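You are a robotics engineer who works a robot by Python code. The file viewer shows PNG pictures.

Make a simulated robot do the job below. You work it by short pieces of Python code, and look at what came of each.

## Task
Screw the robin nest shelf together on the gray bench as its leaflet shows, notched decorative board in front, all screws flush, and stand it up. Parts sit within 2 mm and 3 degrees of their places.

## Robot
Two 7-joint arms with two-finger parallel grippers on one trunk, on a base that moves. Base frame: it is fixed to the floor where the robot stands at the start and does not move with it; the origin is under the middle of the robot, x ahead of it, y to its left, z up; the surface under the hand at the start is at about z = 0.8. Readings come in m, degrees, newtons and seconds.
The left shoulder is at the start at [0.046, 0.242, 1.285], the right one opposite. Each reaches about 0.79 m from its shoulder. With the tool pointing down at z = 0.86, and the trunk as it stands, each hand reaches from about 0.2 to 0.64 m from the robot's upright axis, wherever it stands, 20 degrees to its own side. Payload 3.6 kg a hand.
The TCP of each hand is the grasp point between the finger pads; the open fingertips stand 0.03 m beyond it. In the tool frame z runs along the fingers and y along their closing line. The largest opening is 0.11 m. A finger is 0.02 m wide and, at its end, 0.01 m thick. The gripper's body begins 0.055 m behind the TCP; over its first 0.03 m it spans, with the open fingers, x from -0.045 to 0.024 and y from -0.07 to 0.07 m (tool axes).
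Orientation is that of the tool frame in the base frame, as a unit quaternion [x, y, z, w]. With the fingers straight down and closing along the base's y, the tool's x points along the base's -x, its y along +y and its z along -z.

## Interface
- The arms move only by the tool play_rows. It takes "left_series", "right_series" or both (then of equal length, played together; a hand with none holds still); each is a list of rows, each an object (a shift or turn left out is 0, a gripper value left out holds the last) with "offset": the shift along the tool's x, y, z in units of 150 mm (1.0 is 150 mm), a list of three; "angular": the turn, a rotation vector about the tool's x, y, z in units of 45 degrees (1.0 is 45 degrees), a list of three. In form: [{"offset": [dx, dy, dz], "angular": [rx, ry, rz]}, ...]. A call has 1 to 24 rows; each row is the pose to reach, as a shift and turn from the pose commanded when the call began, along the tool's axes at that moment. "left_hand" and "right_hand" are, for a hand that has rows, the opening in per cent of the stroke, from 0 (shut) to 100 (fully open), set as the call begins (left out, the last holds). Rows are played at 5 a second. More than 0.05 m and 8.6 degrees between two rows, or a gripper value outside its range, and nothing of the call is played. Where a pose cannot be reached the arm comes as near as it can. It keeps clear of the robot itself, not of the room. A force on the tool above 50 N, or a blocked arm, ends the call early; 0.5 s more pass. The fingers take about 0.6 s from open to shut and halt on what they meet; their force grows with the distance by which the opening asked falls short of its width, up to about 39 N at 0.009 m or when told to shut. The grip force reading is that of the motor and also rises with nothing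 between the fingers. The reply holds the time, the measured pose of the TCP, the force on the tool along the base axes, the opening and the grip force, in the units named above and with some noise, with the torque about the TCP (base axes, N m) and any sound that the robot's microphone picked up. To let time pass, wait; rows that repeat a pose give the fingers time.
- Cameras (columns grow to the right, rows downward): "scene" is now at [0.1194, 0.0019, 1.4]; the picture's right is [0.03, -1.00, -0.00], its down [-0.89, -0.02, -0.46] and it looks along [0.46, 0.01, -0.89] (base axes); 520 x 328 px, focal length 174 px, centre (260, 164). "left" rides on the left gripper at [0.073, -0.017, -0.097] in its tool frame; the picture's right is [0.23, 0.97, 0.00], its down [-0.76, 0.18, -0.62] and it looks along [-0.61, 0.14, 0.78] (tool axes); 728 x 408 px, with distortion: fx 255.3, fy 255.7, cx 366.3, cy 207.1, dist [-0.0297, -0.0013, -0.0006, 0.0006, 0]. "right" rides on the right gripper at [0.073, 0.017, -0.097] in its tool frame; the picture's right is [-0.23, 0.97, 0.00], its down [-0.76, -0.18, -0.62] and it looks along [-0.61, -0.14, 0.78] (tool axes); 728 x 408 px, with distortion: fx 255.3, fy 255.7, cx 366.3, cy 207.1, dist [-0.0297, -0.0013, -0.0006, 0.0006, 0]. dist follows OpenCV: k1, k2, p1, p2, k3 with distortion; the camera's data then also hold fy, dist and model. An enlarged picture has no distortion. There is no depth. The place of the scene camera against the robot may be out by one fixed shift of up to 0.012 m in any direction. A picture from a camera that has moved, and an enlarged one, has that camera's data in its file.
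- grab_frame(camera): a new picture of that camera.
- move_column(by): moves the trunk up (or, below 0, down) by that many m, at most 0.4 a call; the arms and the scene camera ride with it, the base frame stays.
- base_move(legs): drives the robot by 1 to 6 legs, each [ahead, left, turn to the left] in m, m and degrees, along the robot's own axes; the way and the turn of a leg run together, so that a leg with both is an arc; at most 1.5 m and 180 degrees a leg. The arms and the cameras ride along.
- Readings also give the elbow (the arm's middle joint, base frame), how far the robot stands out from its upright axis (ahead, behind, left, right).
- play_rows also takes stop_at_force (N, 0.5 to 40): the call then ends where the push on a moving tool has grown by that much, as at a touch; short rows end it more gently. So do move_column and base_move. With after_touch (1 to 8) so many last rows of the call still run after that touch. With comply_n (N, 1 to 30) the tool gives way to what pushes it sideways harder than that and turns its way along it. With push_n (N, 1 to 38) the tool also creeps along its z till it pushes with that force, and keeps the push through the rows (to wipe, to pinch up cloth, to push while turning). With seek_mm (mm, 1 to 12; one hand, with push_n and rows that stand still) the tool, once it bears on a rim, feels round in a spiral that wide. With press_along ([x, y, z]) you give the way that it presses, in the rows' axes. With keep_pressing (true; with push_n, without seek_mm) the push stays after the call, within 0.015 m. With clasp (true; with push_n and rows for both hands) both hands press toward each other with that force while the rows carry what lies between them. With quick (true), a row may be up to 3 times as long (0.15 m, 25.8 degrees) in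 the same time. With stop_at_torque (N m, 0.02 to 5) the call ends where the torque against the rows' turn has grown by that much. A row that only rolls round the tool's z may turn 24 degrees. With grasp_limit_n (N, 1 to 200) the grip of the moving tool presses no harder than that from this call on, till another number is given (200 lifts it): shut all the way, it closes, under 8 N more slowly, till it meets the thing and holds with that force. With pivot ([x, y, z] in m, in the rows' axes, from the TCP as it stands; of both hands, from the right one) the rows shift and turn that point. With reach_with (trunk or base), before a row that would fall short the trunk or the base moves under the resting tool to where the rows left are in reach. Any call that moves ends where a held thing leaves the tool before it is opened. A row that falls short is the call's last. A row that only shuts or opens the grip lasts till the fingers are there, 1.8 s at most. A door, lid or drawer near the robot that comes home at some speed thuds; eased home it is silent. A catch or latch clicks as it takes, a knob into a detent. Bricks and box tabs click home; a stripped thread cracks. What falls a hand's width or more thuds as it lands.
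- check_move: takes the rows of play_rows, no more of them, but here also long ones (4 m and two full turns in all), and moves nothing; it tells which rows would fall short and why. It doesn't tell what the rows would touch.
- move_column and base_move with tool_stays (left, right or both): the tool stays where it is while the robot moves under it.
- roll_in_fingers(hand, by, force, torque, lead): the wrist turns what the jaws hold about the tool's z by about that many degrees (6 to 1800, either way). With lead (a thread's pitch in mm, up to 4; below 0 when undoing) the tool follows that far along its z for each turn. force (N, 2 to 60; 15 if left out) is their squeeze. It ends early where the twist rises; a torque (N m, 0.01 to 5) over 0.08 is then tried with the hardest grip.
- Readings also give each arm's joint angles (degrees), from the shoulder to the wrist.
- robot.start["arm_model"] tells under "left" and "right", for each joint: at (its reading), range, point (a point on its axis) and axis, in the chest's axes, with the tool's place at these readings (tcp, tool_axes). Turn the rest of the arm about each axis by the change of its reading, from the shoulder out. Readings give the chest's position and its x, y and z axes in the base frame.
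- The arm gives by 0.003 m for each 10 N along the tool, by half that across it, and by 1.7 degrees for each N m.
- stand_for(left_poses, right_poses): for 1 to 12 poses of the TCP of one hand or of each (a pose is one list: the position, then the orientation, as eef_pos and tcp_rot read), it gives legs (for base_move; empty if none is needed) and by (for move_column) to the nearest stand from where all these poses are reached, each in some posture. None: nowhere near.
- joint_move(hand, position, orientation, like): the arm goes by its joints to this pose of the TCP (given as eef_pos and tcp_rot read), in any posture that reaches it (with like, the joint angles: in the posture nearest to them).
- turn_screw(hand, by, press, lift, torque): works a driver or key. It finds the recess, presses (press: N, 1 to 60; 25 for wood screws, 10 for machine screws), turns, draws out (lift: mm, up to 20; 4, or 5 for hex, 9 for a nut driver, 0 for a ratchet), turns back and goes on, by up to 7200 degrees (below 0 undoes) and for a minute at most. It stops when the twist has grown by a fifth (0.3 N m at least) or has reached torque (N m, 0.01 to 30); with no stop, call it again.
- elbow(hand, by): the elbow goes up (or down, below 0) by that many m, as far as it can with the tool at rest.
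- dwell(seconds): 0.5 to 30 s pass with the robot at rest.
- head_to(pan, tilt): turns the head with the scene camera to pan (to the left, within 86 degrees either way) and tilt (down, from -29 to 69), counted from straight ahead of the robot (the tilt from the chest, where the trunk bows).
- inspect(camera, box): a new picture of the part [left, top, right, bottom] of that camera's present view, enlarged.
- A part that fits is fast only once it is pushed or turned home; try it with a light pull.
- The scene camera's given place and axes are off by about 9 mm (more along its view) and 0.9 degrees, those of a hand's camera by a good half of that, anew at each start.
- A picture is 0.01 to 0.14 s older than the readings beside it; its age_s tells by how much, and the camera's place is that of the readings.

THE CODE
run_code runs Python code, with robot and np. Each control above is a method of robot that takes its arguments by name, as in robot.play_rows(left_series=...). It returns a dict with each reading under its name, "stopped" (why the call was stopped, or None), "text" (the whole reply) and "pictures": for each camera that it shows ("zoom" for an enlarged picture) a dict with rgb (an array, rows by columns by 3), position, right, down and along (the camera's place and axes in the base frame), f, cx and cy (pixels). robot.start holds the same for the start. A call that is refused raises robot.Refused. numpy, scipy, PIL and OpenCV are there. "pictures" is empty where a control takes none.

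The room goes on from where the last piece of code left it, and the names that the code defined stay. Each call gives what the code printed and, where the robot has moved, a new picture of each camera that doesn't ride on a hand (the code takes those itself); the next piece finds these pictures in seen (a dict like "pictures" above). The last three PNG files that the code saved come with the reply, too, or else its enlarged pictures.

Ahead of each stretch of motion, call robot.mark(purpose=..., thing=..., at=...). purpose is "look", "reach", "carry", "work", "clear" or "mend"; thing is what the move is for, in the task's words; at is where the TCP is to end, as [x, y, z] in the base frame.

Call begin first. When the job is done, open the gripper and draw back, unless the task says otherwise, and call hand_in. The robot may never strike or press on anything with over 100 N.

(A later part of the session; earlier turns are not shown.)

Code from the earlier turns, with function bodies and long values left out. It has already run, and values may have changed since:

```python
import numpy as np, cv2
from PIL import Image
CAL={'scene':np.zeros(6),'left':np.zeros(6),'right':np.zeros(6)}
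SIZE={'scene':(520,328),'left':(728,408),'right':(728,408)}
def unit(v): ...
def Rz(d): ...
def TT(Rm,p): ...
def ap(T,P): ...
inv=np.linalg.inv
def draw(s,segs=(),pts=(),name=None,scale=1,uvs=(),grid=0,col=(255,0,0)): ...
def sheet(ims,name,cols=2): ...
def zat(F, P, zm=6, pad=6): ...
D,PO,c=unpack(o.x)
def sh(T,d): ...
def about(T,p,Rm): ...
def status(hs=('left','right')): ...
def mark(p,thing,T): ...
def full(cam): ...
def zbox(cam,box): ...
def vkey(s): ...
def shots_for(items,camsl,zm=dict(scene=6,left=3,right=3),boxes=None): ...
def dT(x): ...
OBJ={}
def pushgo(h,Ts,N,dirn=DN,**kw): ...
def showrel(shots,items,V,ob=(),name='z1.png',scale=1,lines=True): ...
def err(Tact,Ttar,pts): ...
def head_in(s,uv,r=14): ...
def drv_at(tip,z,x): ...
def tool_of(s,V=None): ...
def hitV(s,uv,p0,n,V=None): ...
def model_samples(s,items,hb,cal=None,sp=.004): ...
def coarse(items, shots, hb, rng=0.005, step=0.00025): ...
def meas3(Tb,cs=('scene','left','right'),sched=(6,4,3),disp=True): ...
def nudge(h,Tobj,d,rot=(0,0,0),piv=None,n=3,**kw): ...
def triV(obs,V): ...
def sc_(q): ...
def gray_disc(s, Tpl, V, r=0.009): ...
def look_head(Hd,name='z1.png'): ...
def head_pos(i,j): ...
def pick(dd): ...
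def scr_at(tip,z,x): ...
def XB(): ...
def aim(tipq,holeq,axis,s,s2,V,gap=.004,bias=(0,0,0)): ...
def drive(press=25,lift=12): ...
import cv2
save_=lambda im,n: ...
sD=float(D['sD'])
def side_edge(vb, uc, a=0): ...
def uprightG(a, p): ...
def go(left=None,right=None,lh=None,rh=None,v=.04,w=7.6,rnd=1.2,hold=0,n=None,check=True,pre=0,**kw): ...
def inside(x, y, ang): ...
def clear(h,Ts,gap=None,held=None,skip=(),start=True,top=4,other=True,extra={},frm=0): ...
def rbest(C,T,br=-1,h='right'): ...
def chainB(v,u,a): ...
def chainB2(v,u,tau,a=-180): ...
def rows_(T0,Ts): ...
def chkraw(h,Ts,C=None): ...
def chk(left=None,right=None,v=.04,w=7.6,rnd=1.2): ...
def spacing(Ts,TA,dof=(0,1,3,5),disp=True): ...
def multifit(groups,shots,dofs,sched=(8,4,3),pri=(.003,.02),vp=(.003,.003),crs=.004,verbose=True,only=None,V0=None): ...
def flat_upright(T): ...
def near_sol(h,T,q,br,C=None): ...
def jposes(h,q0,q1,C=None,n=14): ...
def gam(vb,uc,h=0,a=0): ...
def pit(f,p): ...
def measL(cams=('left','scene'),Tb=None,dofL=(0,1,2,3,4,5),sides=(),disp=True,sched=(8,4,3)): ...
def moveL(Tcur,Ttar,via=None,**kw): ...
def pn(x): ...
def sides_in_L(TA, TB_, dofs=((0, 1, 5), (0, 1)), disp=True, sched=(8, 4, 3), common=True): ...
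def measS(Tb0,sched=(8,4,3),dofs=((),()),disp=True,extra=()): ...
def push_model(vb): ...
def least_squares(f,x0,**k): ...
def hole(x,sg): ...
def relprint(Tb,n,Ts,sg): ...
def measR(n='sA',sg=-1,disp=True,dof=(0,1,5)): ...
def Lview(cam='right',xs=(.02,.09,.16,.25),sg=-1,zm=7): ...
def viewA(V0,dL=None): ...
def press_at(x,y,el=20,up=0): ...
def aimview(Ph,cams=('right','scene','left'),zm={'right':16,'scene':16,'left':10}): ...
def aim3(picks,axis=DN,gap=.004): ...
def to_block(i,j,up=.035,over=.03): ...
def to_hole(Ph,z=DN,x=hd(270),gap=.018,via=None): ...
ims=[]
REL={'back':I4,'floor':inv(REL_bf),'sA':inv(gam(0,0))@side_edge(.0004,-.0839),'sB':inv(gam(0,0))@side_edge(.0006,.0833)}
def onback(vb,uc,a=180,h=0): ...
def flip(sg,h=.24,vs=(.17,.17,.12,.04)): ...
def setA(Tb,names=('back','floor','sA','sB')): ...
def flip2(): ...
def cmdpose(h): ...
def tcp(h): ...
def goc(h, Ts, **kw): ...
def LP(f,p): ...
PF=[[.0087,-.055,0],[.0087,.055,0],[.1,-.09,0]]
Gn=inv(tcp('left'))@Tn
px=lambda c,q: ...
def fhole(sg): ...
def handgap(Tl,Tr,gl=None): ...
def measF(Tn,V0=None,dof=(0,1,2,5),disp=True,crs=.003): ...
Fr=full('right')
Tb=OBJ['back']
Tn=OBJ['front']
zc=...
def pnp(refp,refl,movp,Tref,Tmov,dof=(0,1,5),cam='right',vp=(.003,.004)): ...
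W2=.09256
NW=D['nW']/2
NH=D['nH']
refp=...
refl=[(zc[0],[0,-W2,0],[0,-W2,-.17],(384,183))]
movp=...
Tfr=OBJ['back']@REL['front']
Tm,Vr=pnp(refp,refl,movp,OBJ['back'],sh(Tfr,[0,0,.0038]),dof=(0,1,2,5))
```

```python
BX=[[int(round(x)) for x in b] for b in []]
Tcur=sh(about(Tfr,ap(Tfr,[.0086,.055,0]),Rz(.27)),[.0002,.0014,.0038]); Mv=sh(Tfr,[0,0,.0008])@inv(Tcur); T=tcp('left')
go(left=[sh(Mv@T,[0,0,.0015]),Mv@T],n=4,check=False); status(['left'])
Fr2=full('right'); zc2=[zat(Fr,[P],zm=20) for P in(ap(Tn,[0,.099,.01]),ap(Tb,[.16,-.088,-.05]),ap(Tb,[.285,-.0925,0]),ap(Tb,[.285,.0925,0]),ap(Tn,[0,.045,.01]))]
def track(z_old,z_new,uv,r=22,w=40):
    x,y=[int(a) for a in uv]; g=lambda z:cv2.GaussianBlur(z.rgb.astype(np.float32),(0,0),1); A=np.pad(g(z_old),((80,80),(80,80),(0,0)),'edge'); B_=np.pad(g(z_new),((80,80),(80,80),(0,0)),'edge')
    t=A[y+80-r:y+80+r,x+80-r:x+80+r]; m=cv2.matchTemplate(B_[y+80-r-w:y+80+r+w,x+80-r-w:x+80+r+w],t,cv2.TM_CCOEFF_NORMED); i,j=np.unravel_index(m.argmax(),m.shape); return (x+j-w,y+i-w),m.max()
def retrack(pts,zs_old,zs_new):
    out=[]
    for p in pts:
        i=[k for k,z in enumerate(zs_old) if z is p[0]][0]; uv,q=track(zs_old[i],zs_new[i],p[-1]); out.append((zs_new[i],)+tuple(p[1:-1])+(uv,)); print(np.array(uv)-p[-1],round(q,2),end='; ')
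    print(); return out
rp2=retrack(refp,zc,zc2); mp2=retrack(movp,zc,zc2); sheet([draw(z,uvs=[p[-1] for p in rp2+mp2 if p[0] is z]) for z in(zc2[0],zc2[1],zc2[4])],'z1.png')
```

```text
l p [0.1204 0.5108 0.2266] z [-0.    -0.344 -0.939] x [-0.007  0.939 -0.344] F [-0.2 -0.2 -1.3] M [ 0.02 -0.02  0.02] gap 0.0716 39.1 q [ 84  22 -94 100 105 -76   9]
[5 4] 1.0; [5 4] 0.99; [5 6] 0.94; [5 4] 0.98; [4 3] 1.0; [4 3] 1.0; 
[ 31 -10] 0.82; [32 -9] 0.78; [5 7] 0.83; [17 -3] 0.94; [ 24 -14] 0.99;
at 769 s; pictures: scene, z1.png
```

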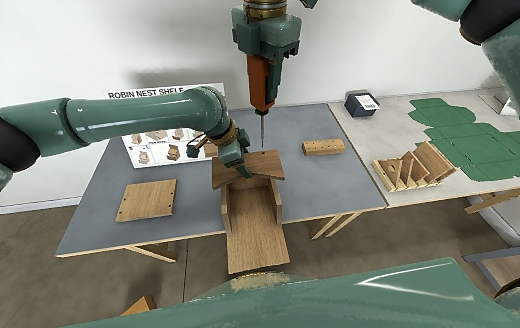

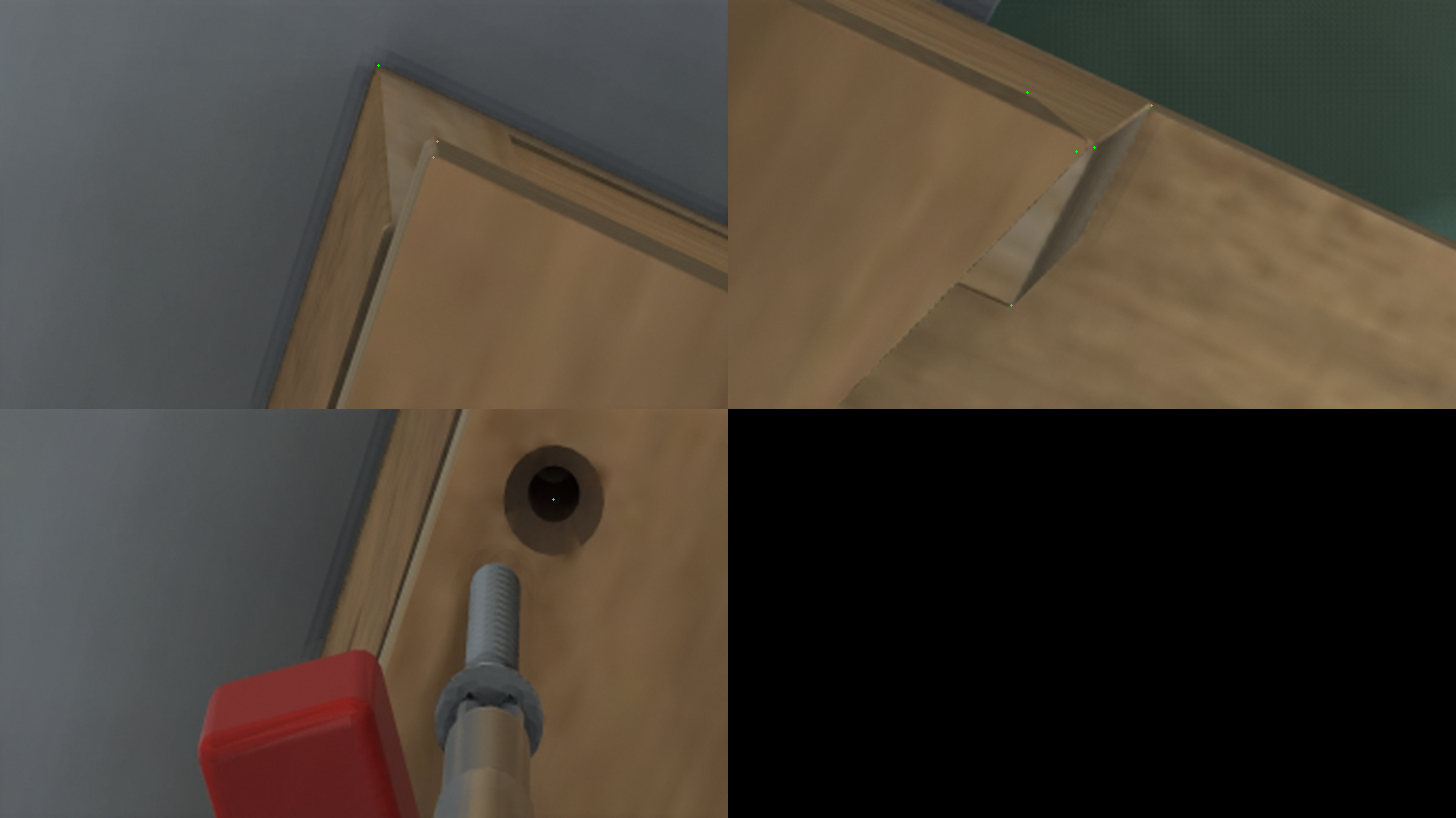

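```python
import time, inspect as _insp
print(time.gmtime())
status()
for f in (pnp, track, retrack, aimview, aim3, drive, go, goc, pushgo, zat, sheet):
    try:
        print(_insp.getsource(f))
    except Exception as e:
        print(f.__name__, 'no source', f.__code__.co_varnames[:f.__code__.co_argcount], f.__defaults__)
print(rp2, mp2)
print(refl_new)
print(PF)
```

```text
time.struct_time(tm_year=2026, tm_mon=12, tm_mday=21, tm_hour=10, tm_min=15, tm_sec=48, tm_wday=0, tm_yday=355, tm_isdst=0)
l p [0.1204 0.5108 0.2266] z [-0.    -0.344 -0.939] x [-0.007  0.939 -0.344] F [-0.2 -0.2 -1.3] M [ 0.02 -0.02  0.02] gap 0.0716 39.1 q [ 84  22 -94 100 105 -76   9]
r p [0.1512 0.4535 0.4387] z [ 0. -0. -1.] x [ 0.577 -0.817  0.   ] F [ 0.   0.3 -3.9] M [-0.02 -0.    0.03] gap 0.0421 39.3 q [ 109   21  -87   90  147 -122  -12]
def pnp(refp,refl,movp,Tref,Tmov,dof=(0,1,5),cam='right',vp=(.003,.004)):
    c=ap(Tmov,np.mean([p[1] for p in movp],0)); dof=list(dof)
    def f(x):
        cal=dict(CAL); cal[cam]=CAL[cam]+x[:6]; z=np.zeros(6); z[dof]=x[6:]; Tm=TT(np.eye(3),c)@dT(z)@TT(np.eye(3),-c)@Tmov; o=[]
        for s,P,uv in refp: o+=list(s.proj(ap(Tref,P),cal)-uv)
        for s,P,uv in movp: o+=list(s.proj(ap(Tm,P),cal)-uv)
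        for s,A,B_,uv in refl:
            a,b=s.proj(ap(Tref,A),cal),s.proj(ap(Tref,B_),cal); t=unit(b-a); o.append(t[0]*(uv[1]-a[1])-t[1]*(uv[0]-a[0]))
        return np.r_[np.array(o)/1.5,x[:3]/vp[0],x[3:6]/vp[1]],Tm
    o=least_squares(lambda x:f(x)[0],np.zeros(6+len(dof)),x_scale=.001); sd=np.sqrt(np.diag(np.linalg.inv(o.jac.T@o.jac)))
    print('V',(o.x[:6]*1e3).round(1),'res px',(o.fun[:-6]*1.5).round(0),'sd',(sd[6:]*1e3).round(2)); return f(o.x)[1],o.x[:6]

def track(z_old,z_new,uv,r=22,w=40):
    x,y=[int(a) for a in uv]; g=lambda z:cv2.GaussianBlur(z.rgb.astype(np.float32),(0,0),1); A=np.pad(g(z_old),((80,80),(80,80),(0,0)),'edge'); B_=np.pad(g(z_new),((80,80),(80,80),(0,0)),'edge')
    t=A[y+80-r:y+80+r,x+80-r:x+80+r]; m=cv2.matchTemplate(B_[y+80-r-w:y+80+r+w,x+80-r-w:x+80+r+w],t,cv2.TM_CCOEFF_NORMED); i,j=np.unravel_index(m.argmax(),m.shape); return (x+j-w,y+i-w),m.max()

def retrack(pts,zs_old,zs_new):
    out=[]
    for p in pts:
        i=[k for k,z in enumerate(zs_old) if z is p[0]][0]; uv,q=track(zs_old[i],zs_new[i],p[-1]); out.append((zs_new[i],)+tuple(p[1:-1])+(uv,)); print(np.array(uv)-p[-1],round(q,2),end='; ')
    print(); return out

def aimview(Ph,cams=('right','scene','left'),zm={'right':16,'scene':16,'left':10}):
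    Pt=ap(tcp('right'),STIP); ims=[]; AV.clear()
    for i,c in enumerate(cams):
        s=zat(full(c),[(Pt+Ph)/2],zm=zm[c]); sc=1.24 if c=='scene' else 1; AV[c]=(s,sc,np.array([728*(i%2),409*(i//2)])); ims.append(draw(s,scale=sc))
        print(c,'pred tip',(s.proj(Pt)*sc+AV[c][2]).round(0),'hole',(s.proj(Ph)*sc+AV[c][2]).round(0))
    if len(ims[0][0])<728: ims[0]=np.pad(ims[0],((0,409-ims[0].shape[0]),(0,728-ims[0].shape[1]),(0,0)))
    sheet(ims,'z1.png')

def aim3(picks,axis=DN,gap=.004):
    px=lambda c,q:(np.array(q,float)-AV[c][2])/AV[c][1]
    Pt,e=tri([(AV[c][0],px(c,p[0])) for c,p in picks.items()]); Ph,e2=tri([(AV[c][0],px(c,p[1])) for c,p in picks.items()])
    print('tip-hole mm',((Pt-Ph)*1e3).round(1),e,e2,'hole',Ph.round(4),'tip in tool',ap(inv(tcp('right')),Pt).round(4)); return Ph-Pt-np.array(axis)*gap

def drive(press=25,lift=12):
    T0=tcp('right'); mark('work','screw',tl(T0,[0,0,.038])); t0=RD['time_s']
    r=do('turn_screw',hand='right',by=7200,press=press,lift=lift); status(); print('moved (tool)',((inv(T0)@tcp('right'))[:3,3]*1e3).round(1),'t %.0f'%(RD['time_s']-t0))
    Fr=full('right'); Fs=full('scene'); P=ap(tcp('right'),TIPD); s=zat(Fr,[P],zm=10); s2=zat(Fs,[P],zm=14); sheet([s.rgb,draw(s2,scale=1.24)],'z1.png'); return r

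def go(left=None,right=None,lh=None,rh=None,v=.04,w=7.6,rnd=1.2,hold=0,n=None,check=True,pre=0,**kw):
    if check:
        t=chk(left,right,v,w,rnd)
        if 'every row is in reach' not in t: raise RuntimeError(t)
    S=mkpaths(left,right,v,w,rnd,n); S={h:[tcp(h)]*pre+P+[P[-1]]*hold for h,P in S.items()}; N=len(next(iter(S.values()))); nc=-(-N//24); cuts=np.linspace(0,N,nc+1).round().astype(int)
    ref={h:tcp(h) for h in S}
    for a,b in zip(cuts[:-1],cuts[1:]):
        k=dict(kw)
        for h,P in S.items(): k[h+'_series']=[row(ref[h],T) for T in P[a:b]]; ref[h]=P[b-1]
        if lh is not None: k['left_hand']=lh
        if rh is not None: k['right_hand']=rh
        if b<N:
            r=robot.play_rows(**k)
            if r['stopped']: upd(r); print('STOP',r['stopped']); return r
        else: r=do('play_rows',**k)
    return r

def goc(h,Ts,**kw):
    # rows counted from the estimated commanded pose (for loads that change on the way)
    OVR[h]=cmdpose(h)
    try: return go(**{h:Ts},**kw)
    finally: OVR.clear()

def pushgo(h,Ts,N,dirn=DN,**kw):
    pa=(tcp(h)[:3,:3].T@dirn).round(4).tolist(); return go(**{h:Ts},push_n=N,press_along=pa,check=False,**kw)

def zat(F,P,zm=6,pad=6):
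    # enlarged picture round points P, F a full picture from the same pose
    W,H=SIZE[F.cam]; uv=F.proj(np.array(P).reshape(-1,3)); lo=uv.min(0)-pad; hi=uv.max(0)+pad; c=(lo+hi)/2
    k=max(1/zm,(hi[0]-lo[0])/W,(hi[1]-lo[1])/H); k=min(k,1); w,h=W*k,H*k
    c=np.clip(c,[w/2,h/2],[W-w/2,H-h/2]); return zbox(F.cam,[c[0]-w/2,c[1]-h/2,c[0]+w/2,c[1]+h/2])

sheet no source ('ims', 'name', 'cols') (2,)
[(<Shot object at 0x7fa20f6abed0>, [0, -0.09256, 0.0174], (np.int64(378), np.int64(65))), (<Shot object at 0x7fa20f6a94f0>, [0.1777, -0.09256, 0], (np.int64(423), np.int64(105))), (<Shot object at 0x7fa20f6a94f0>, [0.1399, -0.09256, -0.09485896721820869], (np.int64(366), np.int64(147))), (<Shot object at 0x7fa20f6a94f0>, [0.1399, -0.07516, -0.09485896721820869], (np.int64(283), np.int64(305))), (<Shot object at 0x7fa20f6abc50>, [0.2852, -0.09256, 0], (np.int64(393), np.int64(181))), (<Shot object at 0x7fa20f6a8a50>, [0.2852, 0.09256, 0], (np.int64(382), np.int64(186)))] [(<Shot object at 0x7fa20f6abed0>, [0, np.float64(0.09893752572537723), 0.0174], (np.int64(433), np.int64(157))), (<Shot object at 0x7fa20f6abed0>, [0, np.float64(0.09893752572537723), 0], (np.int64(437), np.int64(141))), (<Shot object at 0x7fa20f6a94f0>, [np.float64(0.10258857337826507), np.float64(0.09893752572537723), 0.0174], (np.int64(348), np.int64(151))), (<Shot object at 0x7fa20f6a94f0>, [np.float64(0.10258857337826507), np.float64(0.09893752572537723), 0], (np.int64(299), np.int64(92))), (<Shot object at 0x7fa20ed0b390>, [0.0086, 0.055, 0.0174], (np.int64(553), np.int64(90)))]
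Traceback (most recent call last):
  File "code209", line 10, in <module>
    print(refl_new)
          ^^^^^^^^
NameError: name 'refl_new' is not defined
at 769 s; pictures: none, as the robot has not moved
```

```python
print(PF)
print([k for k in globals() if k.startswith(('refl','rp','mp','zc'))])
try: print(refl)
except Exception as e: print(e)
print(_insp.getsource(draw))
ims=[]
for k,z in enumerate(zc2):
    im=np.ascontiguousarray(z.rgb.copy())
    for p in rp2:
        if p[0] is z: cv2.circle(im,tuple(int(a) for a in p[-1]),6,(0,255,0),1)
    for p in mp2:
        if p[0] is z: cv2.circle(im,tuple(int(a) for a in p[-1]),6,(255,0,0),1)
    ims.append(im)
print(len(ims),[z.cam for z in zc2])
sheet(ims,'z1.png')
Fr=full('right'); save_(Fr.rgb,'z2.png') if False else None
from PIL import Image
Image.fromarray(Fr.rgb).save('z2.png')
```

```text
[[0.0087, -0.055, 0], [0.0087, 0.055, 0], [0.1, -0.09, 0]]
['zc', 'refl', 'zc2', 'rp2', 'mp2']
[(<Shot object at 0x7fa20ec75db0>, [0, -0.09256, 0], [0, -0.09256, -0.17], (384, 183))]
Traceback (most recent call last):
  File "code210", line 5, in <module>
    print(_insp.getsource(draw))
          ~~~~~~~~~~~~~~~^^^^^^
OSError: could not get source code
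at 769 s; pictures: none, as the robot has not moved
```

```python
ims=[]
for k,z in enumerate(zc2):
    im=np.ascontiguousarray(z.rgb.copy())
    for p in rp2:
        if p[0] is z: cv2.circle(im,tuple(int(a) for a in p[-1]),6,(0,255,0),1)
    for p in mp2:
        if p[0] is z: cv2.circle(im,tuple(int(a) for a in p[-1]),6,(255,0,0),1)
    ims.append(im)
print(len(ims),[z.cam for z in zc2], [z is refl[0][0] for z in zc])
sheet(ims,'z1.png')
Fr=full('right')
from PIL import Image
Image.fromarray(Fr.rgb).save('z2.png')
```

```text
5 ['right', 'right', 'right', 'right', 'right'] [True, False, False, False, False]
at 769 s; pictures: z1.png, z2.png
```

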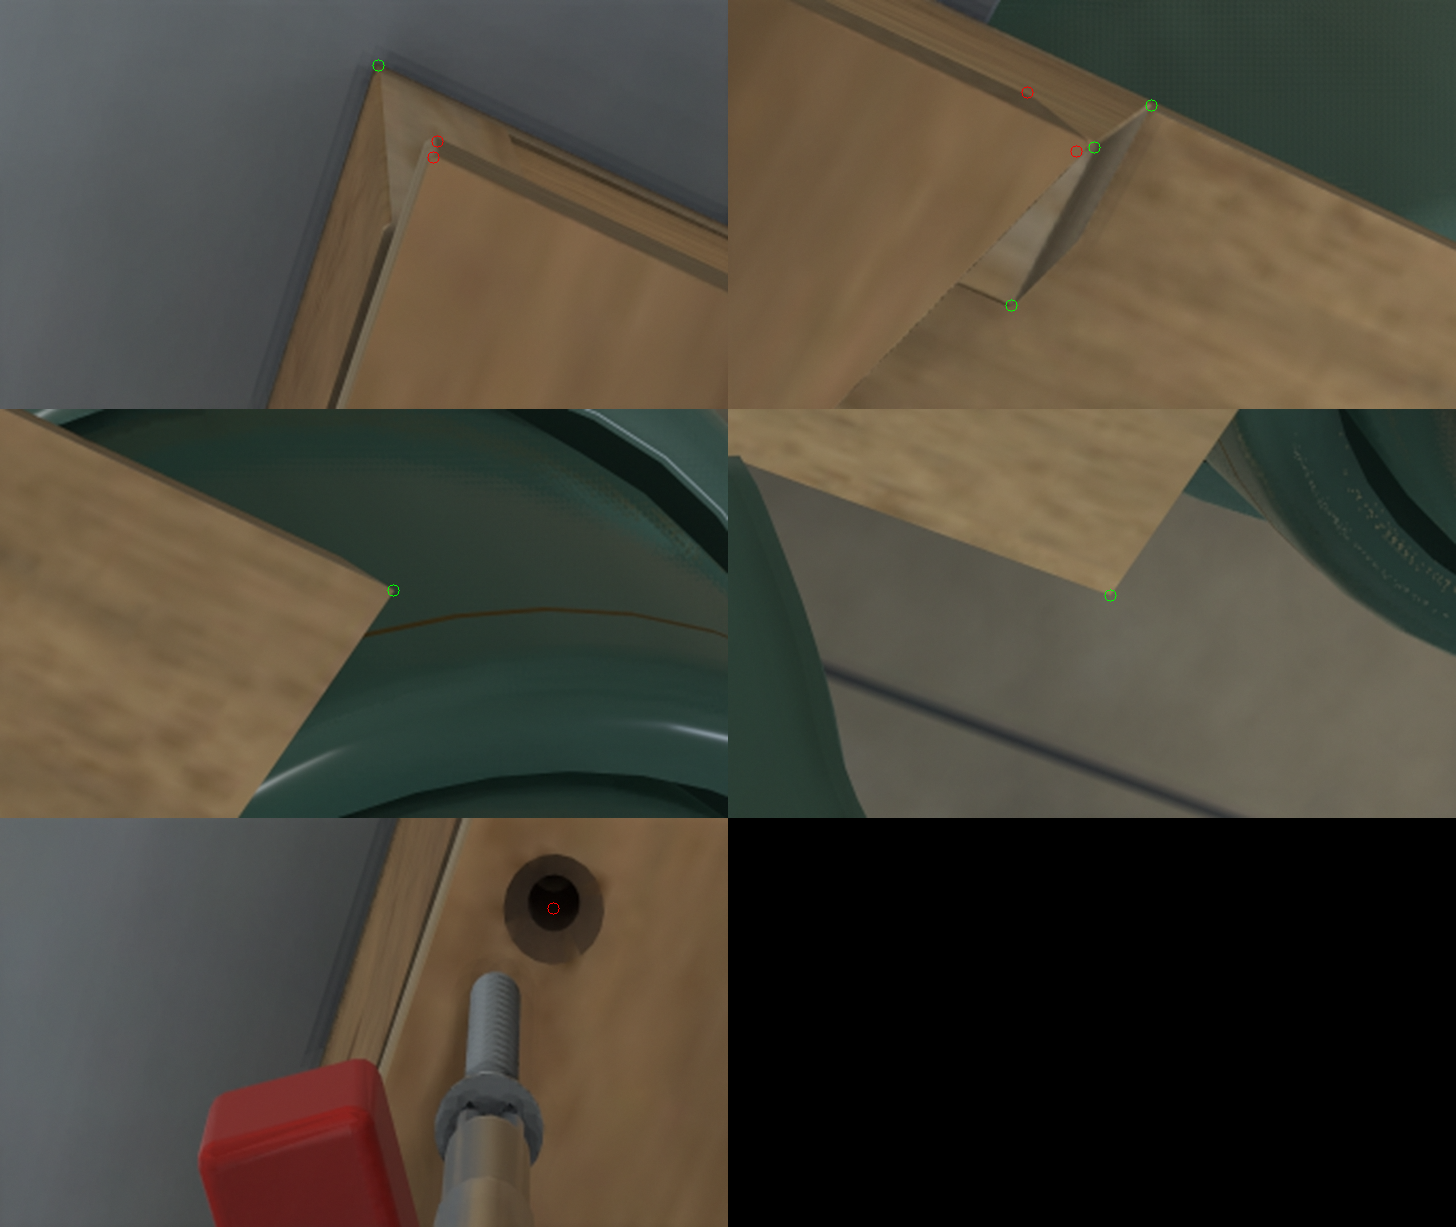

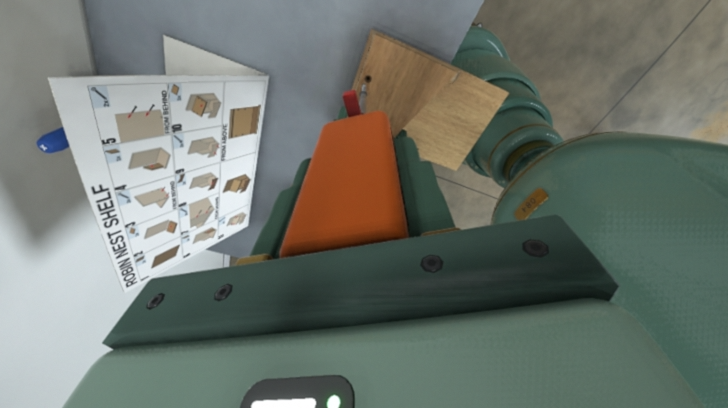

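```python
mp3=list(mp2); mp3[2]=(mp2[2][0],mp2[2][1],(362,141))
rl=[(zc2[0],[0,-0.09256,0],[0,-0.09256,-0.17],(389,226))]
Tfr=OBJ['back']@REL['front']
Tm,Vr=pnp(rp2,rl,mp3,OBJ['back'],sh(Tfr,[0,0,.001]))
print('err',((ap(Tm,PF)-ap(Tfr,PF))*1e3).round(2))
Tm2,Vr=pnp(rp2,rl,mp3,OBJ['back'],sh(Tfr,[0,0,.001]),dof=(0,1,2,5))
print('err',((ap(Tm2,PF)-ap(Tfr,PF))*1e3).round(2))
print('by arm',((ap(tcp('left')@Gn,PF)-ap(Tfr,PF))*1e3).round(2))
print(REL['front'].round(4)); print(REL['floor'].round(4)); print({k:v for k,v in D.items()})
Fr=full('right')
P=ap(Tfr,[[0,.099,0],[0,.03,0]])
a=zat(Fr,[ap(Tfr,[0.003,.092,0])],zm=40); b=zat(Fr,[ap(Tfr,[0.0,.05,0])],zm=24)
Fl=full('left'); Fs=full('scene')
sheet([a.rgb,b.rgb,Fl.rgb,draw(zat(Fs,ap(Tfr,[[0,.1,0],[0,-.1,0],[.1,.1,0],[.1,-.1,0]]),zm=6),scale=1.24)],'z1.png')
```

```text
V [-2.3  2.8 -0.4  0.2 -2.  -0.1] res px [ 0. -1. -1.  4.  5. -3. -1.  3. -1. -1.  0. -2.  1.  1. -6. -2. -4. -3.  5.  5.  5. -1. -2.] sd [0.14 0.18 1.14]
err [[-0.98  0.14  1.  ]
 [-1.27  0.13  1.  ]
 [-0.9   0.38  1.  ]]
V [-2.2  3.  -0.5  0.2 -2.1 -0.2] res px [ 0. -1. -1.  4.  5. -3. -1.  3. -1. -1.  1. -2.  1.  1. -6. -2. -4. -3.  5.  5.  4. -1. -2.] sd [0.15 0.18 0.54 1.14]
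err [[-0.96  0.12  1.27]
 [-1.24  0.12  1.27]
 [-0.87  0.36  1.27]]
by arm [[-2.46 -3.56  1.64]
 [-3.19 -3.56  1.79]
 [-2.23 -2.94  1.48]]
[[ 1.      0.      0.      0.    ]
 [ 0.     -1.     -0.      0.    ]
 [ 0.      0.     -1.     -0.1735]
 [ 0.      0.      0.      1.    ]]
[[ 0.      0.      1.      0.    ]
 [-0.     -1.     -0.     -0.    ]
 [ 1.      0.      0.     -0.1735]
 [ 0.      0.      0.      1.    ]]
{'bW': np.float64(0.18512234374228023), 'bH': np.float64(0.28521557117499785), 'fW': 0.185, 'fD': np.float64(0.17345319575895285), 'rW': np.float64(0.1850610460149151), 'rD': np.float64(0.14010160191446128), 'sH': np.float64(0.15990708300592377), 'sh': np.float64(0.12209937633103224), 'sD': np.float64(0.09485896721820869), 'nW': np.float64(0.19787505145075446), 'nH': np.float64(0.10258857337826507), 'nh': np.float64(0.06773713425982475), 'kD': np.float64(0.06004915976830832), 'kL': np.float64(0.1801596663552177), 'bt': 0.0174, 'ft': 0.0174, 'rt': 0.0174, 'st': 0.0174, 'nt': 0.0174, 'kt': np.float64(0.03387398669250542), 'z0': np.float64(0.0002895863939811774)}
at 769 s; pictures: z1.png
```

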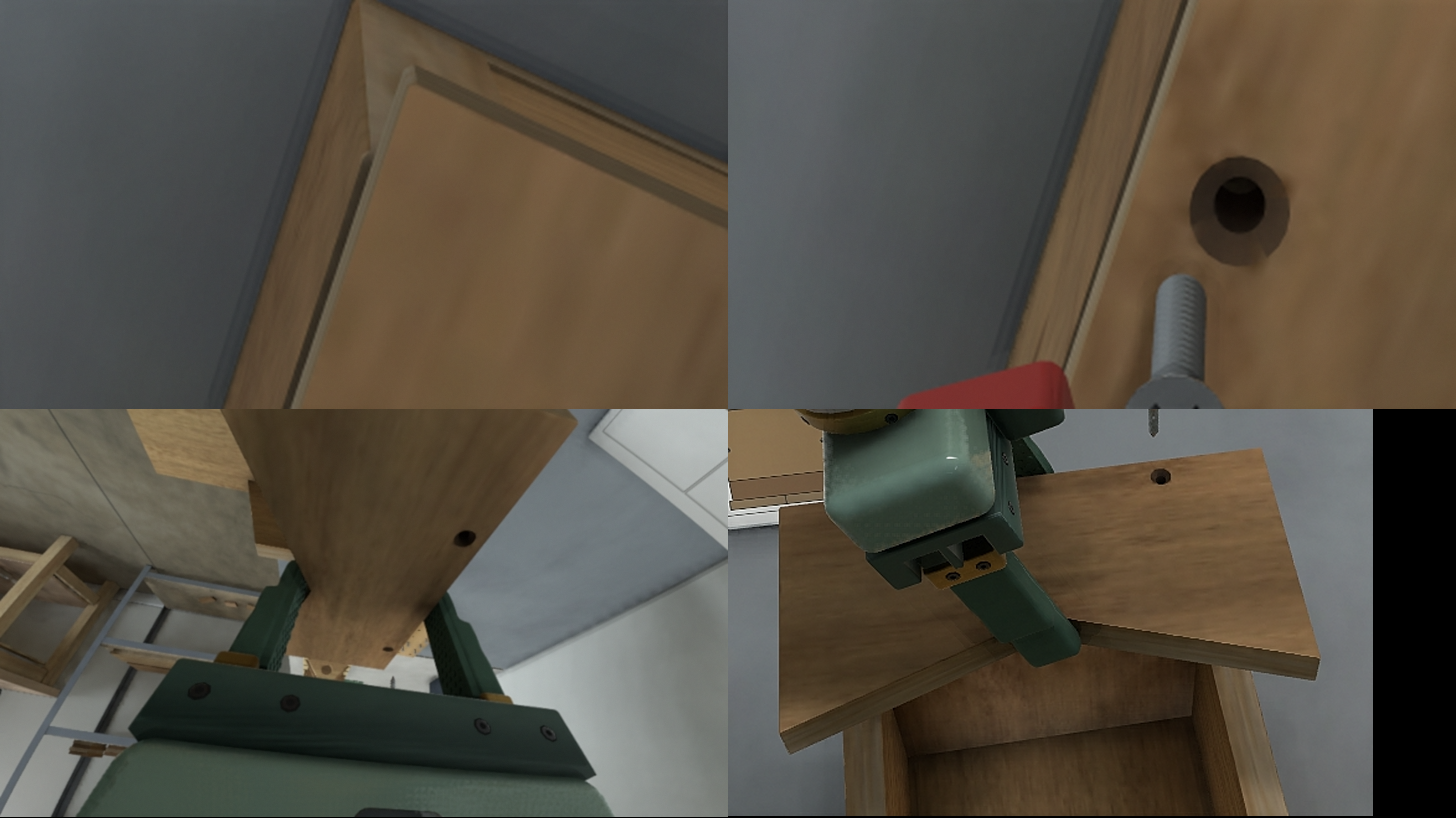

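```python
for s in (a,b):
    p=ap(Tfr,[[0,.08,0],[.001,.08,0],[0,.08,.001],[0,.08,.0174]]); uv=s.proj(p); print((uv[1:]-uv[0]).round(1))
c=zat(Fr,[ap(Tfr,[0.003,.092,0])],zm=40)
im=cv2.resize(a.rgb[100:260,300:460],None,fx=5,fy=5,interpolation=cv2.INTER_CUBIC)
im2=cv2.resize(b.rgb[220:380,290:450],None,fx=5,fy=5,interpolation=cv2.INTER_CUBIC)
Image.fromarray(np.hstack([im,im2])).save('z1.png')
```

```text
[[11.2  4.9]
 [-0.1  1.7]
 [-2.7 31.3]]
[[11.2  4.9]
 [-0.1  1.7]
 [-2.7 31.3]]
at 769 s; pictures: z1.png
```

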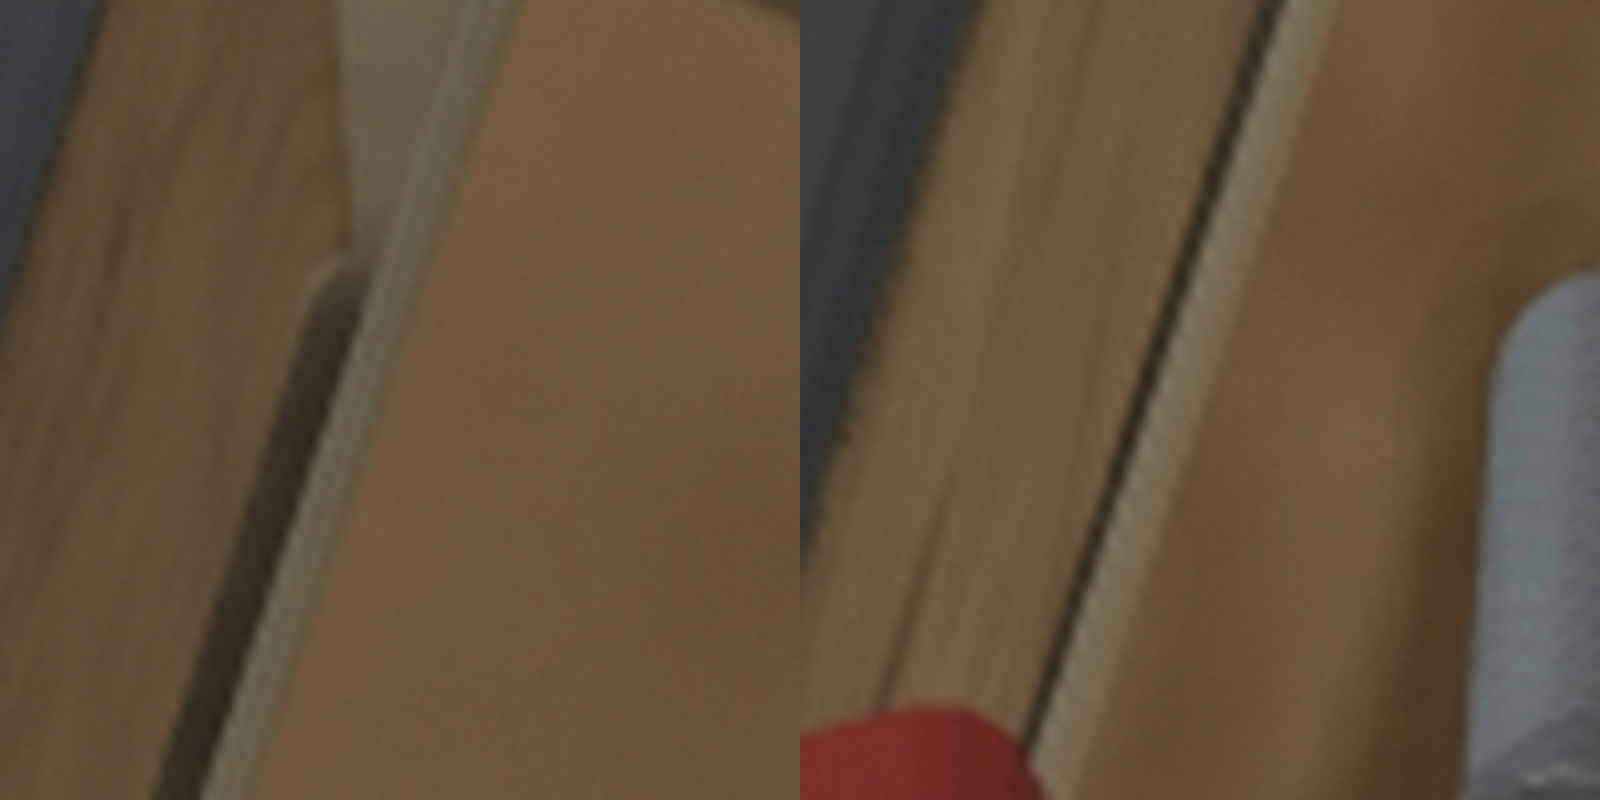

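```python
from scipy.ndimage import map_coordinates
def prof(s,T,y,xs,z=0,dy=.002):
    g=s.rgb.astype(float).mean(2); o=0
    for d in np.linspace(-dy,dy,9):
        uv=s.proj(ap(T,np.c_[xs,np.full_like(xs,y+d),np.full_like(xs,z)])); o=o+map_coordinates(g,[uv[:,1],uv[:,0]],order=1)
    return o/9
xs=np.linspace(-.004,.005,181)
for y in (.088,.08,.07,.06,.05,.043):
    s=zat(Fr,[ap(Tfr,[0,y,0])],zm=20); p=prof(s,Tfr,y,xs); g=np.gradient(p)
    i=np.argmin(g[:120]); j=i+np.argmax(g[i:i+50]); k=j+np.argmin(g[j:j+50])
    print(y,'floor edge %.2f board lower %.2f upper %.2f'%(xs[i]*1e3,xs[j]*1e3,xs[k]*1e3),'strip %.2f'%((xs[j]-xs[i])*1e3))
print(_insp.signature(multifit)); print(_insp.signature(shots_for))
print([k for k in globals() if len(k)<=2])
```

```text
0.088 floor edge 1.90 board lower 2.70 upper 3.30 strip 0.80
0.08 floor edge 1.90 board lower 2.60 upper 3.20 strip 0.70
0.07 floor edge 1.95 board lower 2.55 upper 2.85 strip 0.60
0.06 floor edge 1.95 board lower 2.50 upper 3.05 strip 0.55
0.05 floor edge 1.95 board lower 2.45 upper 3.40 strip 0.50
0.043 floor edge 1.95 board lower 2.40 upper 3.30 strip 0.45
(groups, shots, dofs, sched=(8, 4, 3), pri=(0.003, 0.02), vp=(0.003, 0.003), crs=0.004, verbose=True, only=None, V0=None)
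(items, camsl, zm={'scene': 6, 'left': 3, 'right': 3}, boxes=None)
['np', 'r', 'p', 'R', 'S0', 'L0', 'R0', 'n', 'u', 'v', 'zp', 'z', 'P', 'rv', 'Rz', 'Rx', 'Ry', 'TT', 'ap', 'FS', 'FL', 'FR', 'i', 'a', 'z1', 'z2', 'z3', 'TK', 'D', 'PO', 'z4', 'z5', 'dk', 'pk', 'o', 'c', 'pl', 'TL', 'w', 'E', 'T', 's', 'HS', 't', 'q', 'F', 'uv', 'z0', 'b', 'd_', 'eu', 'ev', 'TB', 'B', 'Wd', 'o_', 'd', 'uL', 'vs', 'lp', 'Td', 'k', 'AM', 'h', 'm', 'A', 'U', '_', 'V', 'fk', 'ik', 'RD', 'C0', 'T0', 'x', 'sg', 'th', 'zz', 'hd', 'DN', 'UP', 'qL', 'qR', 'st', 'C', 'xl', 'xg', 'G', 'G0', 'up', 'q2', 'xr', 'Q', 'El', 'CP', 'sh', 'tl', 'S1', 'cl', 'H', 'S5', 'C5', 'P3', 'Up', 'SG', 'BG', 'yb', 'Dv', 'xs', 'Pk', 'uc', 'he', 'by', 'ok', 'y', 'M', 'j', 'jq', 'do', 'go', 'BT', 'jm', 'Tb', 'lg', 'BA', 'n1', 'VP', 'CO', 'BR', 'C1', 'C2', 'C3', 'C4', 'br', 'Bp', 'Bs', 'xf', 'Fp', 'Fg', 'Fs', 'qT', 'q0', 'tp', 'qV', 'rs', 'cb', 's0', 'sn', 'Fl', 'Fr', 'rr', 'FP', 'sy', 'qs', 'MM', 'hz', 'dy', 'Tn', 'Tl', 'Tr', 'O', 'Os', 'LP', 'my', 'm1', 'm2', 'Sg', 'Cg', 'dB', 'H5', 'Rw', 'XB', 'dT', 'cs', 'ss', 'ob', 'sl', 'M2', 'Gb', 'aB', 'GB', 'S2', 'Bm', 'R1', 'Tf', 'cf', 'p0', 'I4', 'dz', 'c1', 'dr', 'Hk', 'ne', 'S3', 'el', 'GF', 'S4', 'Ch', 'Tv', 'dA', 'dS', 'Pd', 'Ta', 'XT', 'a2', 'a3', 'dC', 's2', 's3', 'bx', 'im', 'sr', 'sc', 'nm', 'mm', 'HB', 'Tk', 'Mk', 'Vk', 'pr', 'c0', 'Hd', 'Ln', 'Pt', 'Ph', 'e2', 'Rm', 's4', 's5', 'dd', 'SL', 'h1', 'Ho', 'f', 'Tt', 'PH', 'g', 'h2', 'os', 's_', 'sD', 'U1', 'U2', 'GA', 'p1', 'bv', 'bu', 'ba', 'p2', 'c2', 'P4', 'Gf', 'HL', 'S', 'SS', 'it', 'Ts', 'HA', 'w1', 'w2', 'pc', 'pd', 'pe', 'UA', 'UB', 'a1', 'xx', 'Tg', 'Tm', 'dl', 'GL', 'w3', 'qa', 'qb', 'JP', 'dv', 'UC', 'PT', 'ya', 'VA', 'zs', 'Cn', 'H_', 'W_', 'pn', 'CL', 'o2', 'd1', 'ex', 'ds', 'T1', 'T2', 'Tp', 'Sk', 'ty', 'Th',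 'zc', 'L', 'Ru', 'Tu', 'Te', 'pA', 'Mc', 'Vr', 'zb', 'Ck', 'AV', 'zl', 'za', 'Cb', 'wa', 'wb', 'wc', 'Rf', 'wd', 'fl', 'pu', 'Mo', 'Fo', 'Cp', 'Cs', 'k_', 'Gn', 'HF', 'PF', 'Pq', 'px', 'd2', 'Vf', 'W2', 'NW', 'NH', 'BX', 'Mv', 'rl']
at 769 s; pictures: 1787_zoom.png, 1788_zoom.png, 1789_zoom.png
```

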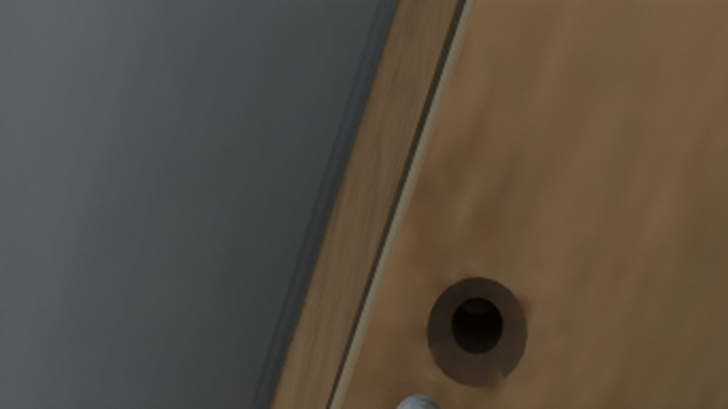

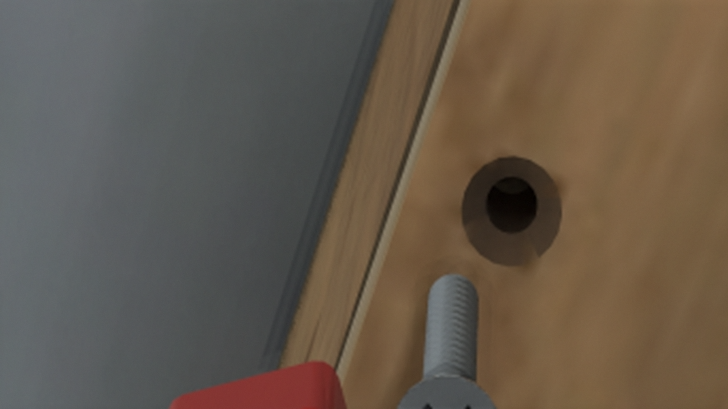

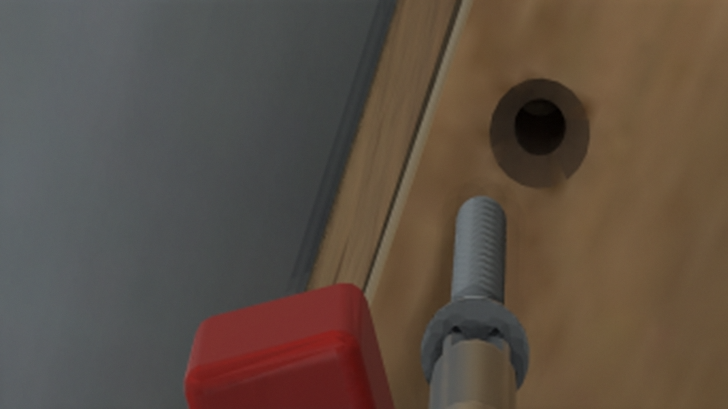

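```python
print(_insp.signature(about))
PLh=ap(Tfr,[0.0087,-0.055,0])
Tl0=tcp('left')
Tl1=TT(np.eye(3),PLh)@TT(Rz(0.28),[0.0001,0,0])@TT(np.eye(3),-PLh)@Tl0
print(((ap(Tl1@inv(Tl0)@Tfr,PF)-ap(Tfr,PF))*1e3).round(2))
```

```text
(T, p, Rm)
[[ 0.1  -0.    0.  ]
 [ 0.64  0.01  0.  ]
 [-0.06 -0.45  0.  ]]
at 769 s; pictures: none, as the robot has not moved
```

```python
mark('carry','notched front board',sh(Tl1,[0,0,-.002]))
r=go(left=[sh(Tl1,[0,0,-.0003]),sh(Tl1,[0,0,-.0035])],v=.004,n=6,check=False,stop_at_force=2.5)
status()
print('moved',((tcp('left')[:3,3]-Tl0[:3,3])*1e3).round(2))
Fr=full('right'); ims=[]
for y in (.088,.08,.07,.06,.05,.043):
    s=zat(Fr,[ap(Tfr,[0,y,0])],zm=20); p=prof(s,Tfr,y,xs); g=np.gradient(p)
    i=np.argmin(g[:120]); j=i+np.argmax(g[i:i+50]); k=j+np.argmin(g[j:j+50])
    print(y,'floor edge %.2f board lower %.2f upper %.2f'%(xs[i]*1e3,xs[j]*1e3,xs[k]*1e3),'strip %.2f'%((xs[j]-xs[i])*1e3))
    if y in (.088,.05): ims.append(s.rgb)
ims.append(zat(Fr,[ap(Tfr,[.1,.095,0])],zm=20).rgb)
Fs=full('scene'); ims.append(draw(zat(Fs,ap(Tfr,[[0,.1,0],[0,-.1,0],[.1,.1,0],[.1,-.1,0]]),zm=6),scale=1.24))
sheet(ims,'z1.png')
```

```text
[play_rows] t=769.9 STOP: stopped in row 4 (left hand): the force on the tool changed by as much as was asked; the commanded pose now lies on the row's line, as far along as the tool got stopped in row 4 (left hand): the force on the tool changed by as much as was asked; the commanded pose now lies on the row's line, as far along as the tool got
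l p [0.1211 0.5116 0.2263] z [ 0.003 -0.344 -0.939] x [-0.015  0.939 -0.344] F [-0.1  0.4 -0.9] M [ 0.04 -0.01 -0.04] gap 0.0716 39.2 q [ 84  22 -94 100 104 -76  10]
r p [0.1511 0.4535 0.4387] z [ 0. -0. -1.] x [ 0.577 -0.817  0.   ] F [-0.2  0.3 -2.6] M [-0.02 -0.04  0.02] gap 0.0421 39.3 q [ 109   21  -87   90  147 -122  -12]
moved [ 0.64  0.85 -0.33]
0.088 floor edge -2.80 board lower -2.55 upper -1.50 strip 0.25
0.08 floor edge -2.80 board lower -2.55 upper -1.05 strip 0.25
0.07 floor edge -3.45 board lower -2.55 upper -1.15 strip 0.90
0.06 floor edge -3.30 board lower -2.50 upper -1.60 strip 0.80
0.05 floor edge -3.35 board lower -2.45 upper -1.35 strip 0.90
0.043 floor edge -3.35 board lower -2.45 upper -0.65 strip 0.90
at 770 s; pictures: scene, z1.png
```

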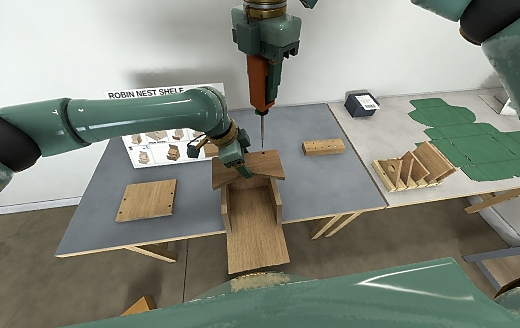

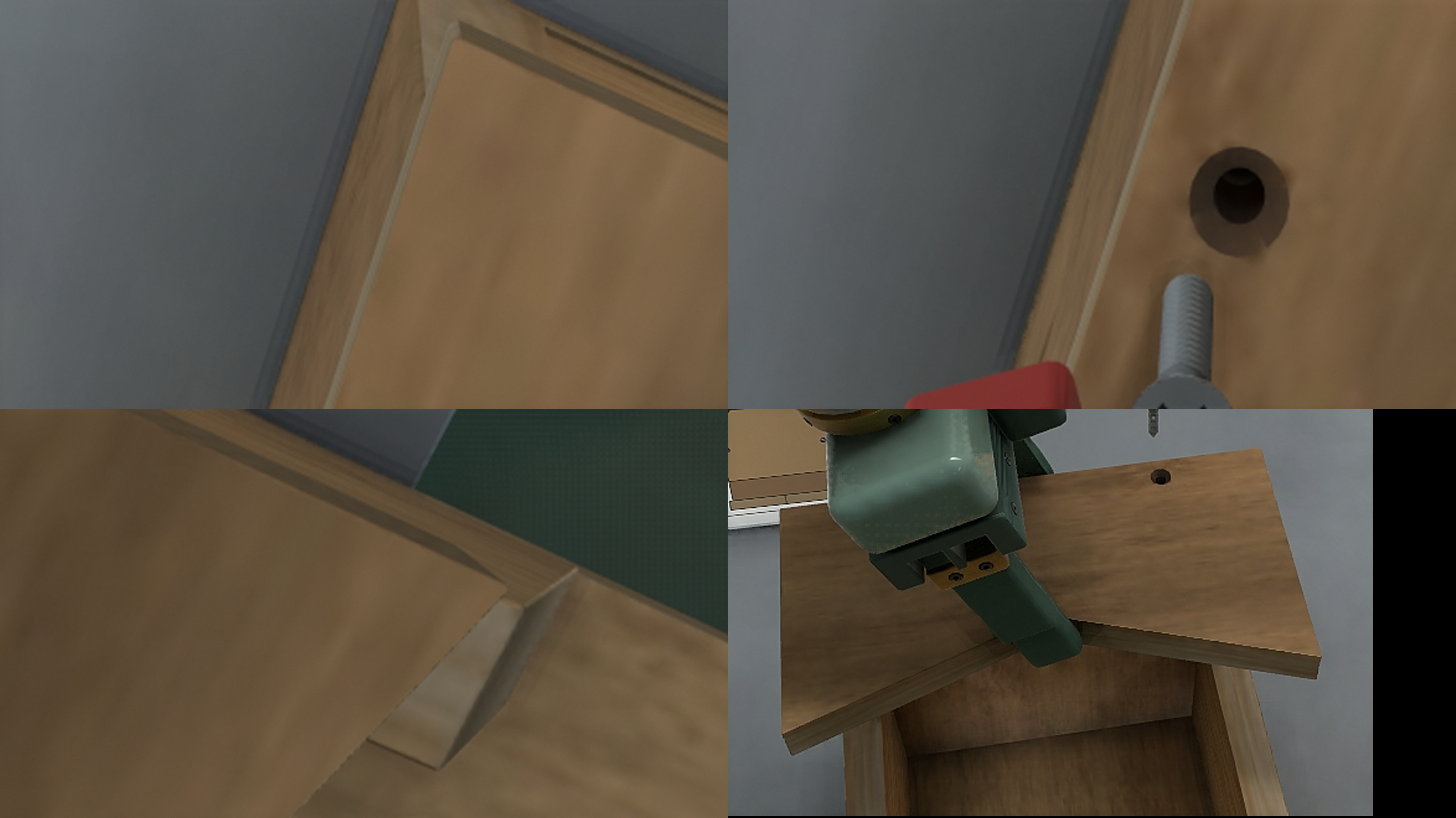

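```python
zc3=[zbox('right',z.box) if hasattr(z,'box') else None for z in zc2]
print([z is None for z in zc3], vars(zc2[0]).keys())
```

```text
[True, True, True, True, True] dict_keys(['cam', 'rgb', 't', 'rd', 'R', 'f', 'fy', 'cx', 'cy', 'dist', 'tw', 'Rw', 'st'])
at 770 s; pictures: none, as the robot has not moved
```

```python
print(BX)
def rezoom(z):
    F=full(z.cam); W,H=SIZE[z.cam]; k=F.f/z.f
    # centre of the enlarged picture as a ray
    P=z.t+z.R@np.array([(z.rgb.shape[1]/2-z.cx)/z.f,(z.rgb.shape[0]/2-z.cy)/z.f,1])*0.3
    return P
try:
    zc3=[zbox('right',b_) for b_ in BX]; print(len(zc3))
except Exception as e: print(e)
```

```text
[]
0
at 770 s; pictures: none, as the robot has not moved
```

```python
Fr=full('right')
def sameview(F,z):
    best=None
    H_,W_=z.rgb.shape[:2]
    Rw=z.Rw; tw=z.tw
    d=np.array([(W_/2-z.cx)/z.f,(H_/2-z.cy)/z.f,1])
    for P in (z.t+z.R@d*.3, z.t+z.R.T@d*.3, tw+Rw@d*.3, tw+Rw.T@d*.3):
        e=np.linalg.norm(z.proj(P)-[W_/2,H_/2])
        if best is None or e<best[0]: best=(e,P)
    return zat(F,[best[1]],zm=20),best[0]
out=[sameview(Fr,z) for z in zc2]; print([round(float(o[1]),1) for o in out]); zc3=[o[0] for o in out]
rp3=retrack(rp2,zc2,zc3); mp4=retrack(mp3,zc2,zc3)
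ims=[]
for k,z in enumerate(zc3):
    im=np.ascontiguousarray(z.rgb.copy())
    for p in rp3:
        if p[0] is z: cv2.circle(im,tuple(int(a) for a in p[-1]),6,(0,255,0),1)
    for p in mp4:
        if p[0] is z: cv2.circle(im,tuple(int(a) for a in p[-1]),6,(255,0,0),1)
    ims.append(im)
sheet([ims[0],ims[1],ims[4],ims[2]],'z1.png')
```

```text
[48.1, 52.7, 54.4, 42.9, 45.7]
[21 40] 0.95; [-12  37] 0.92; [18 40] 0.78; [21 40] 0.59; [-35  39] 0.58; [14 40] 0.97; 
[ 8 33] 0.94; [ 8 33] 0.94; [19 40] 0.73; [ 3 29] 0.94; [14 34] 0.99;
at 770 s; pictures: z1.png
```

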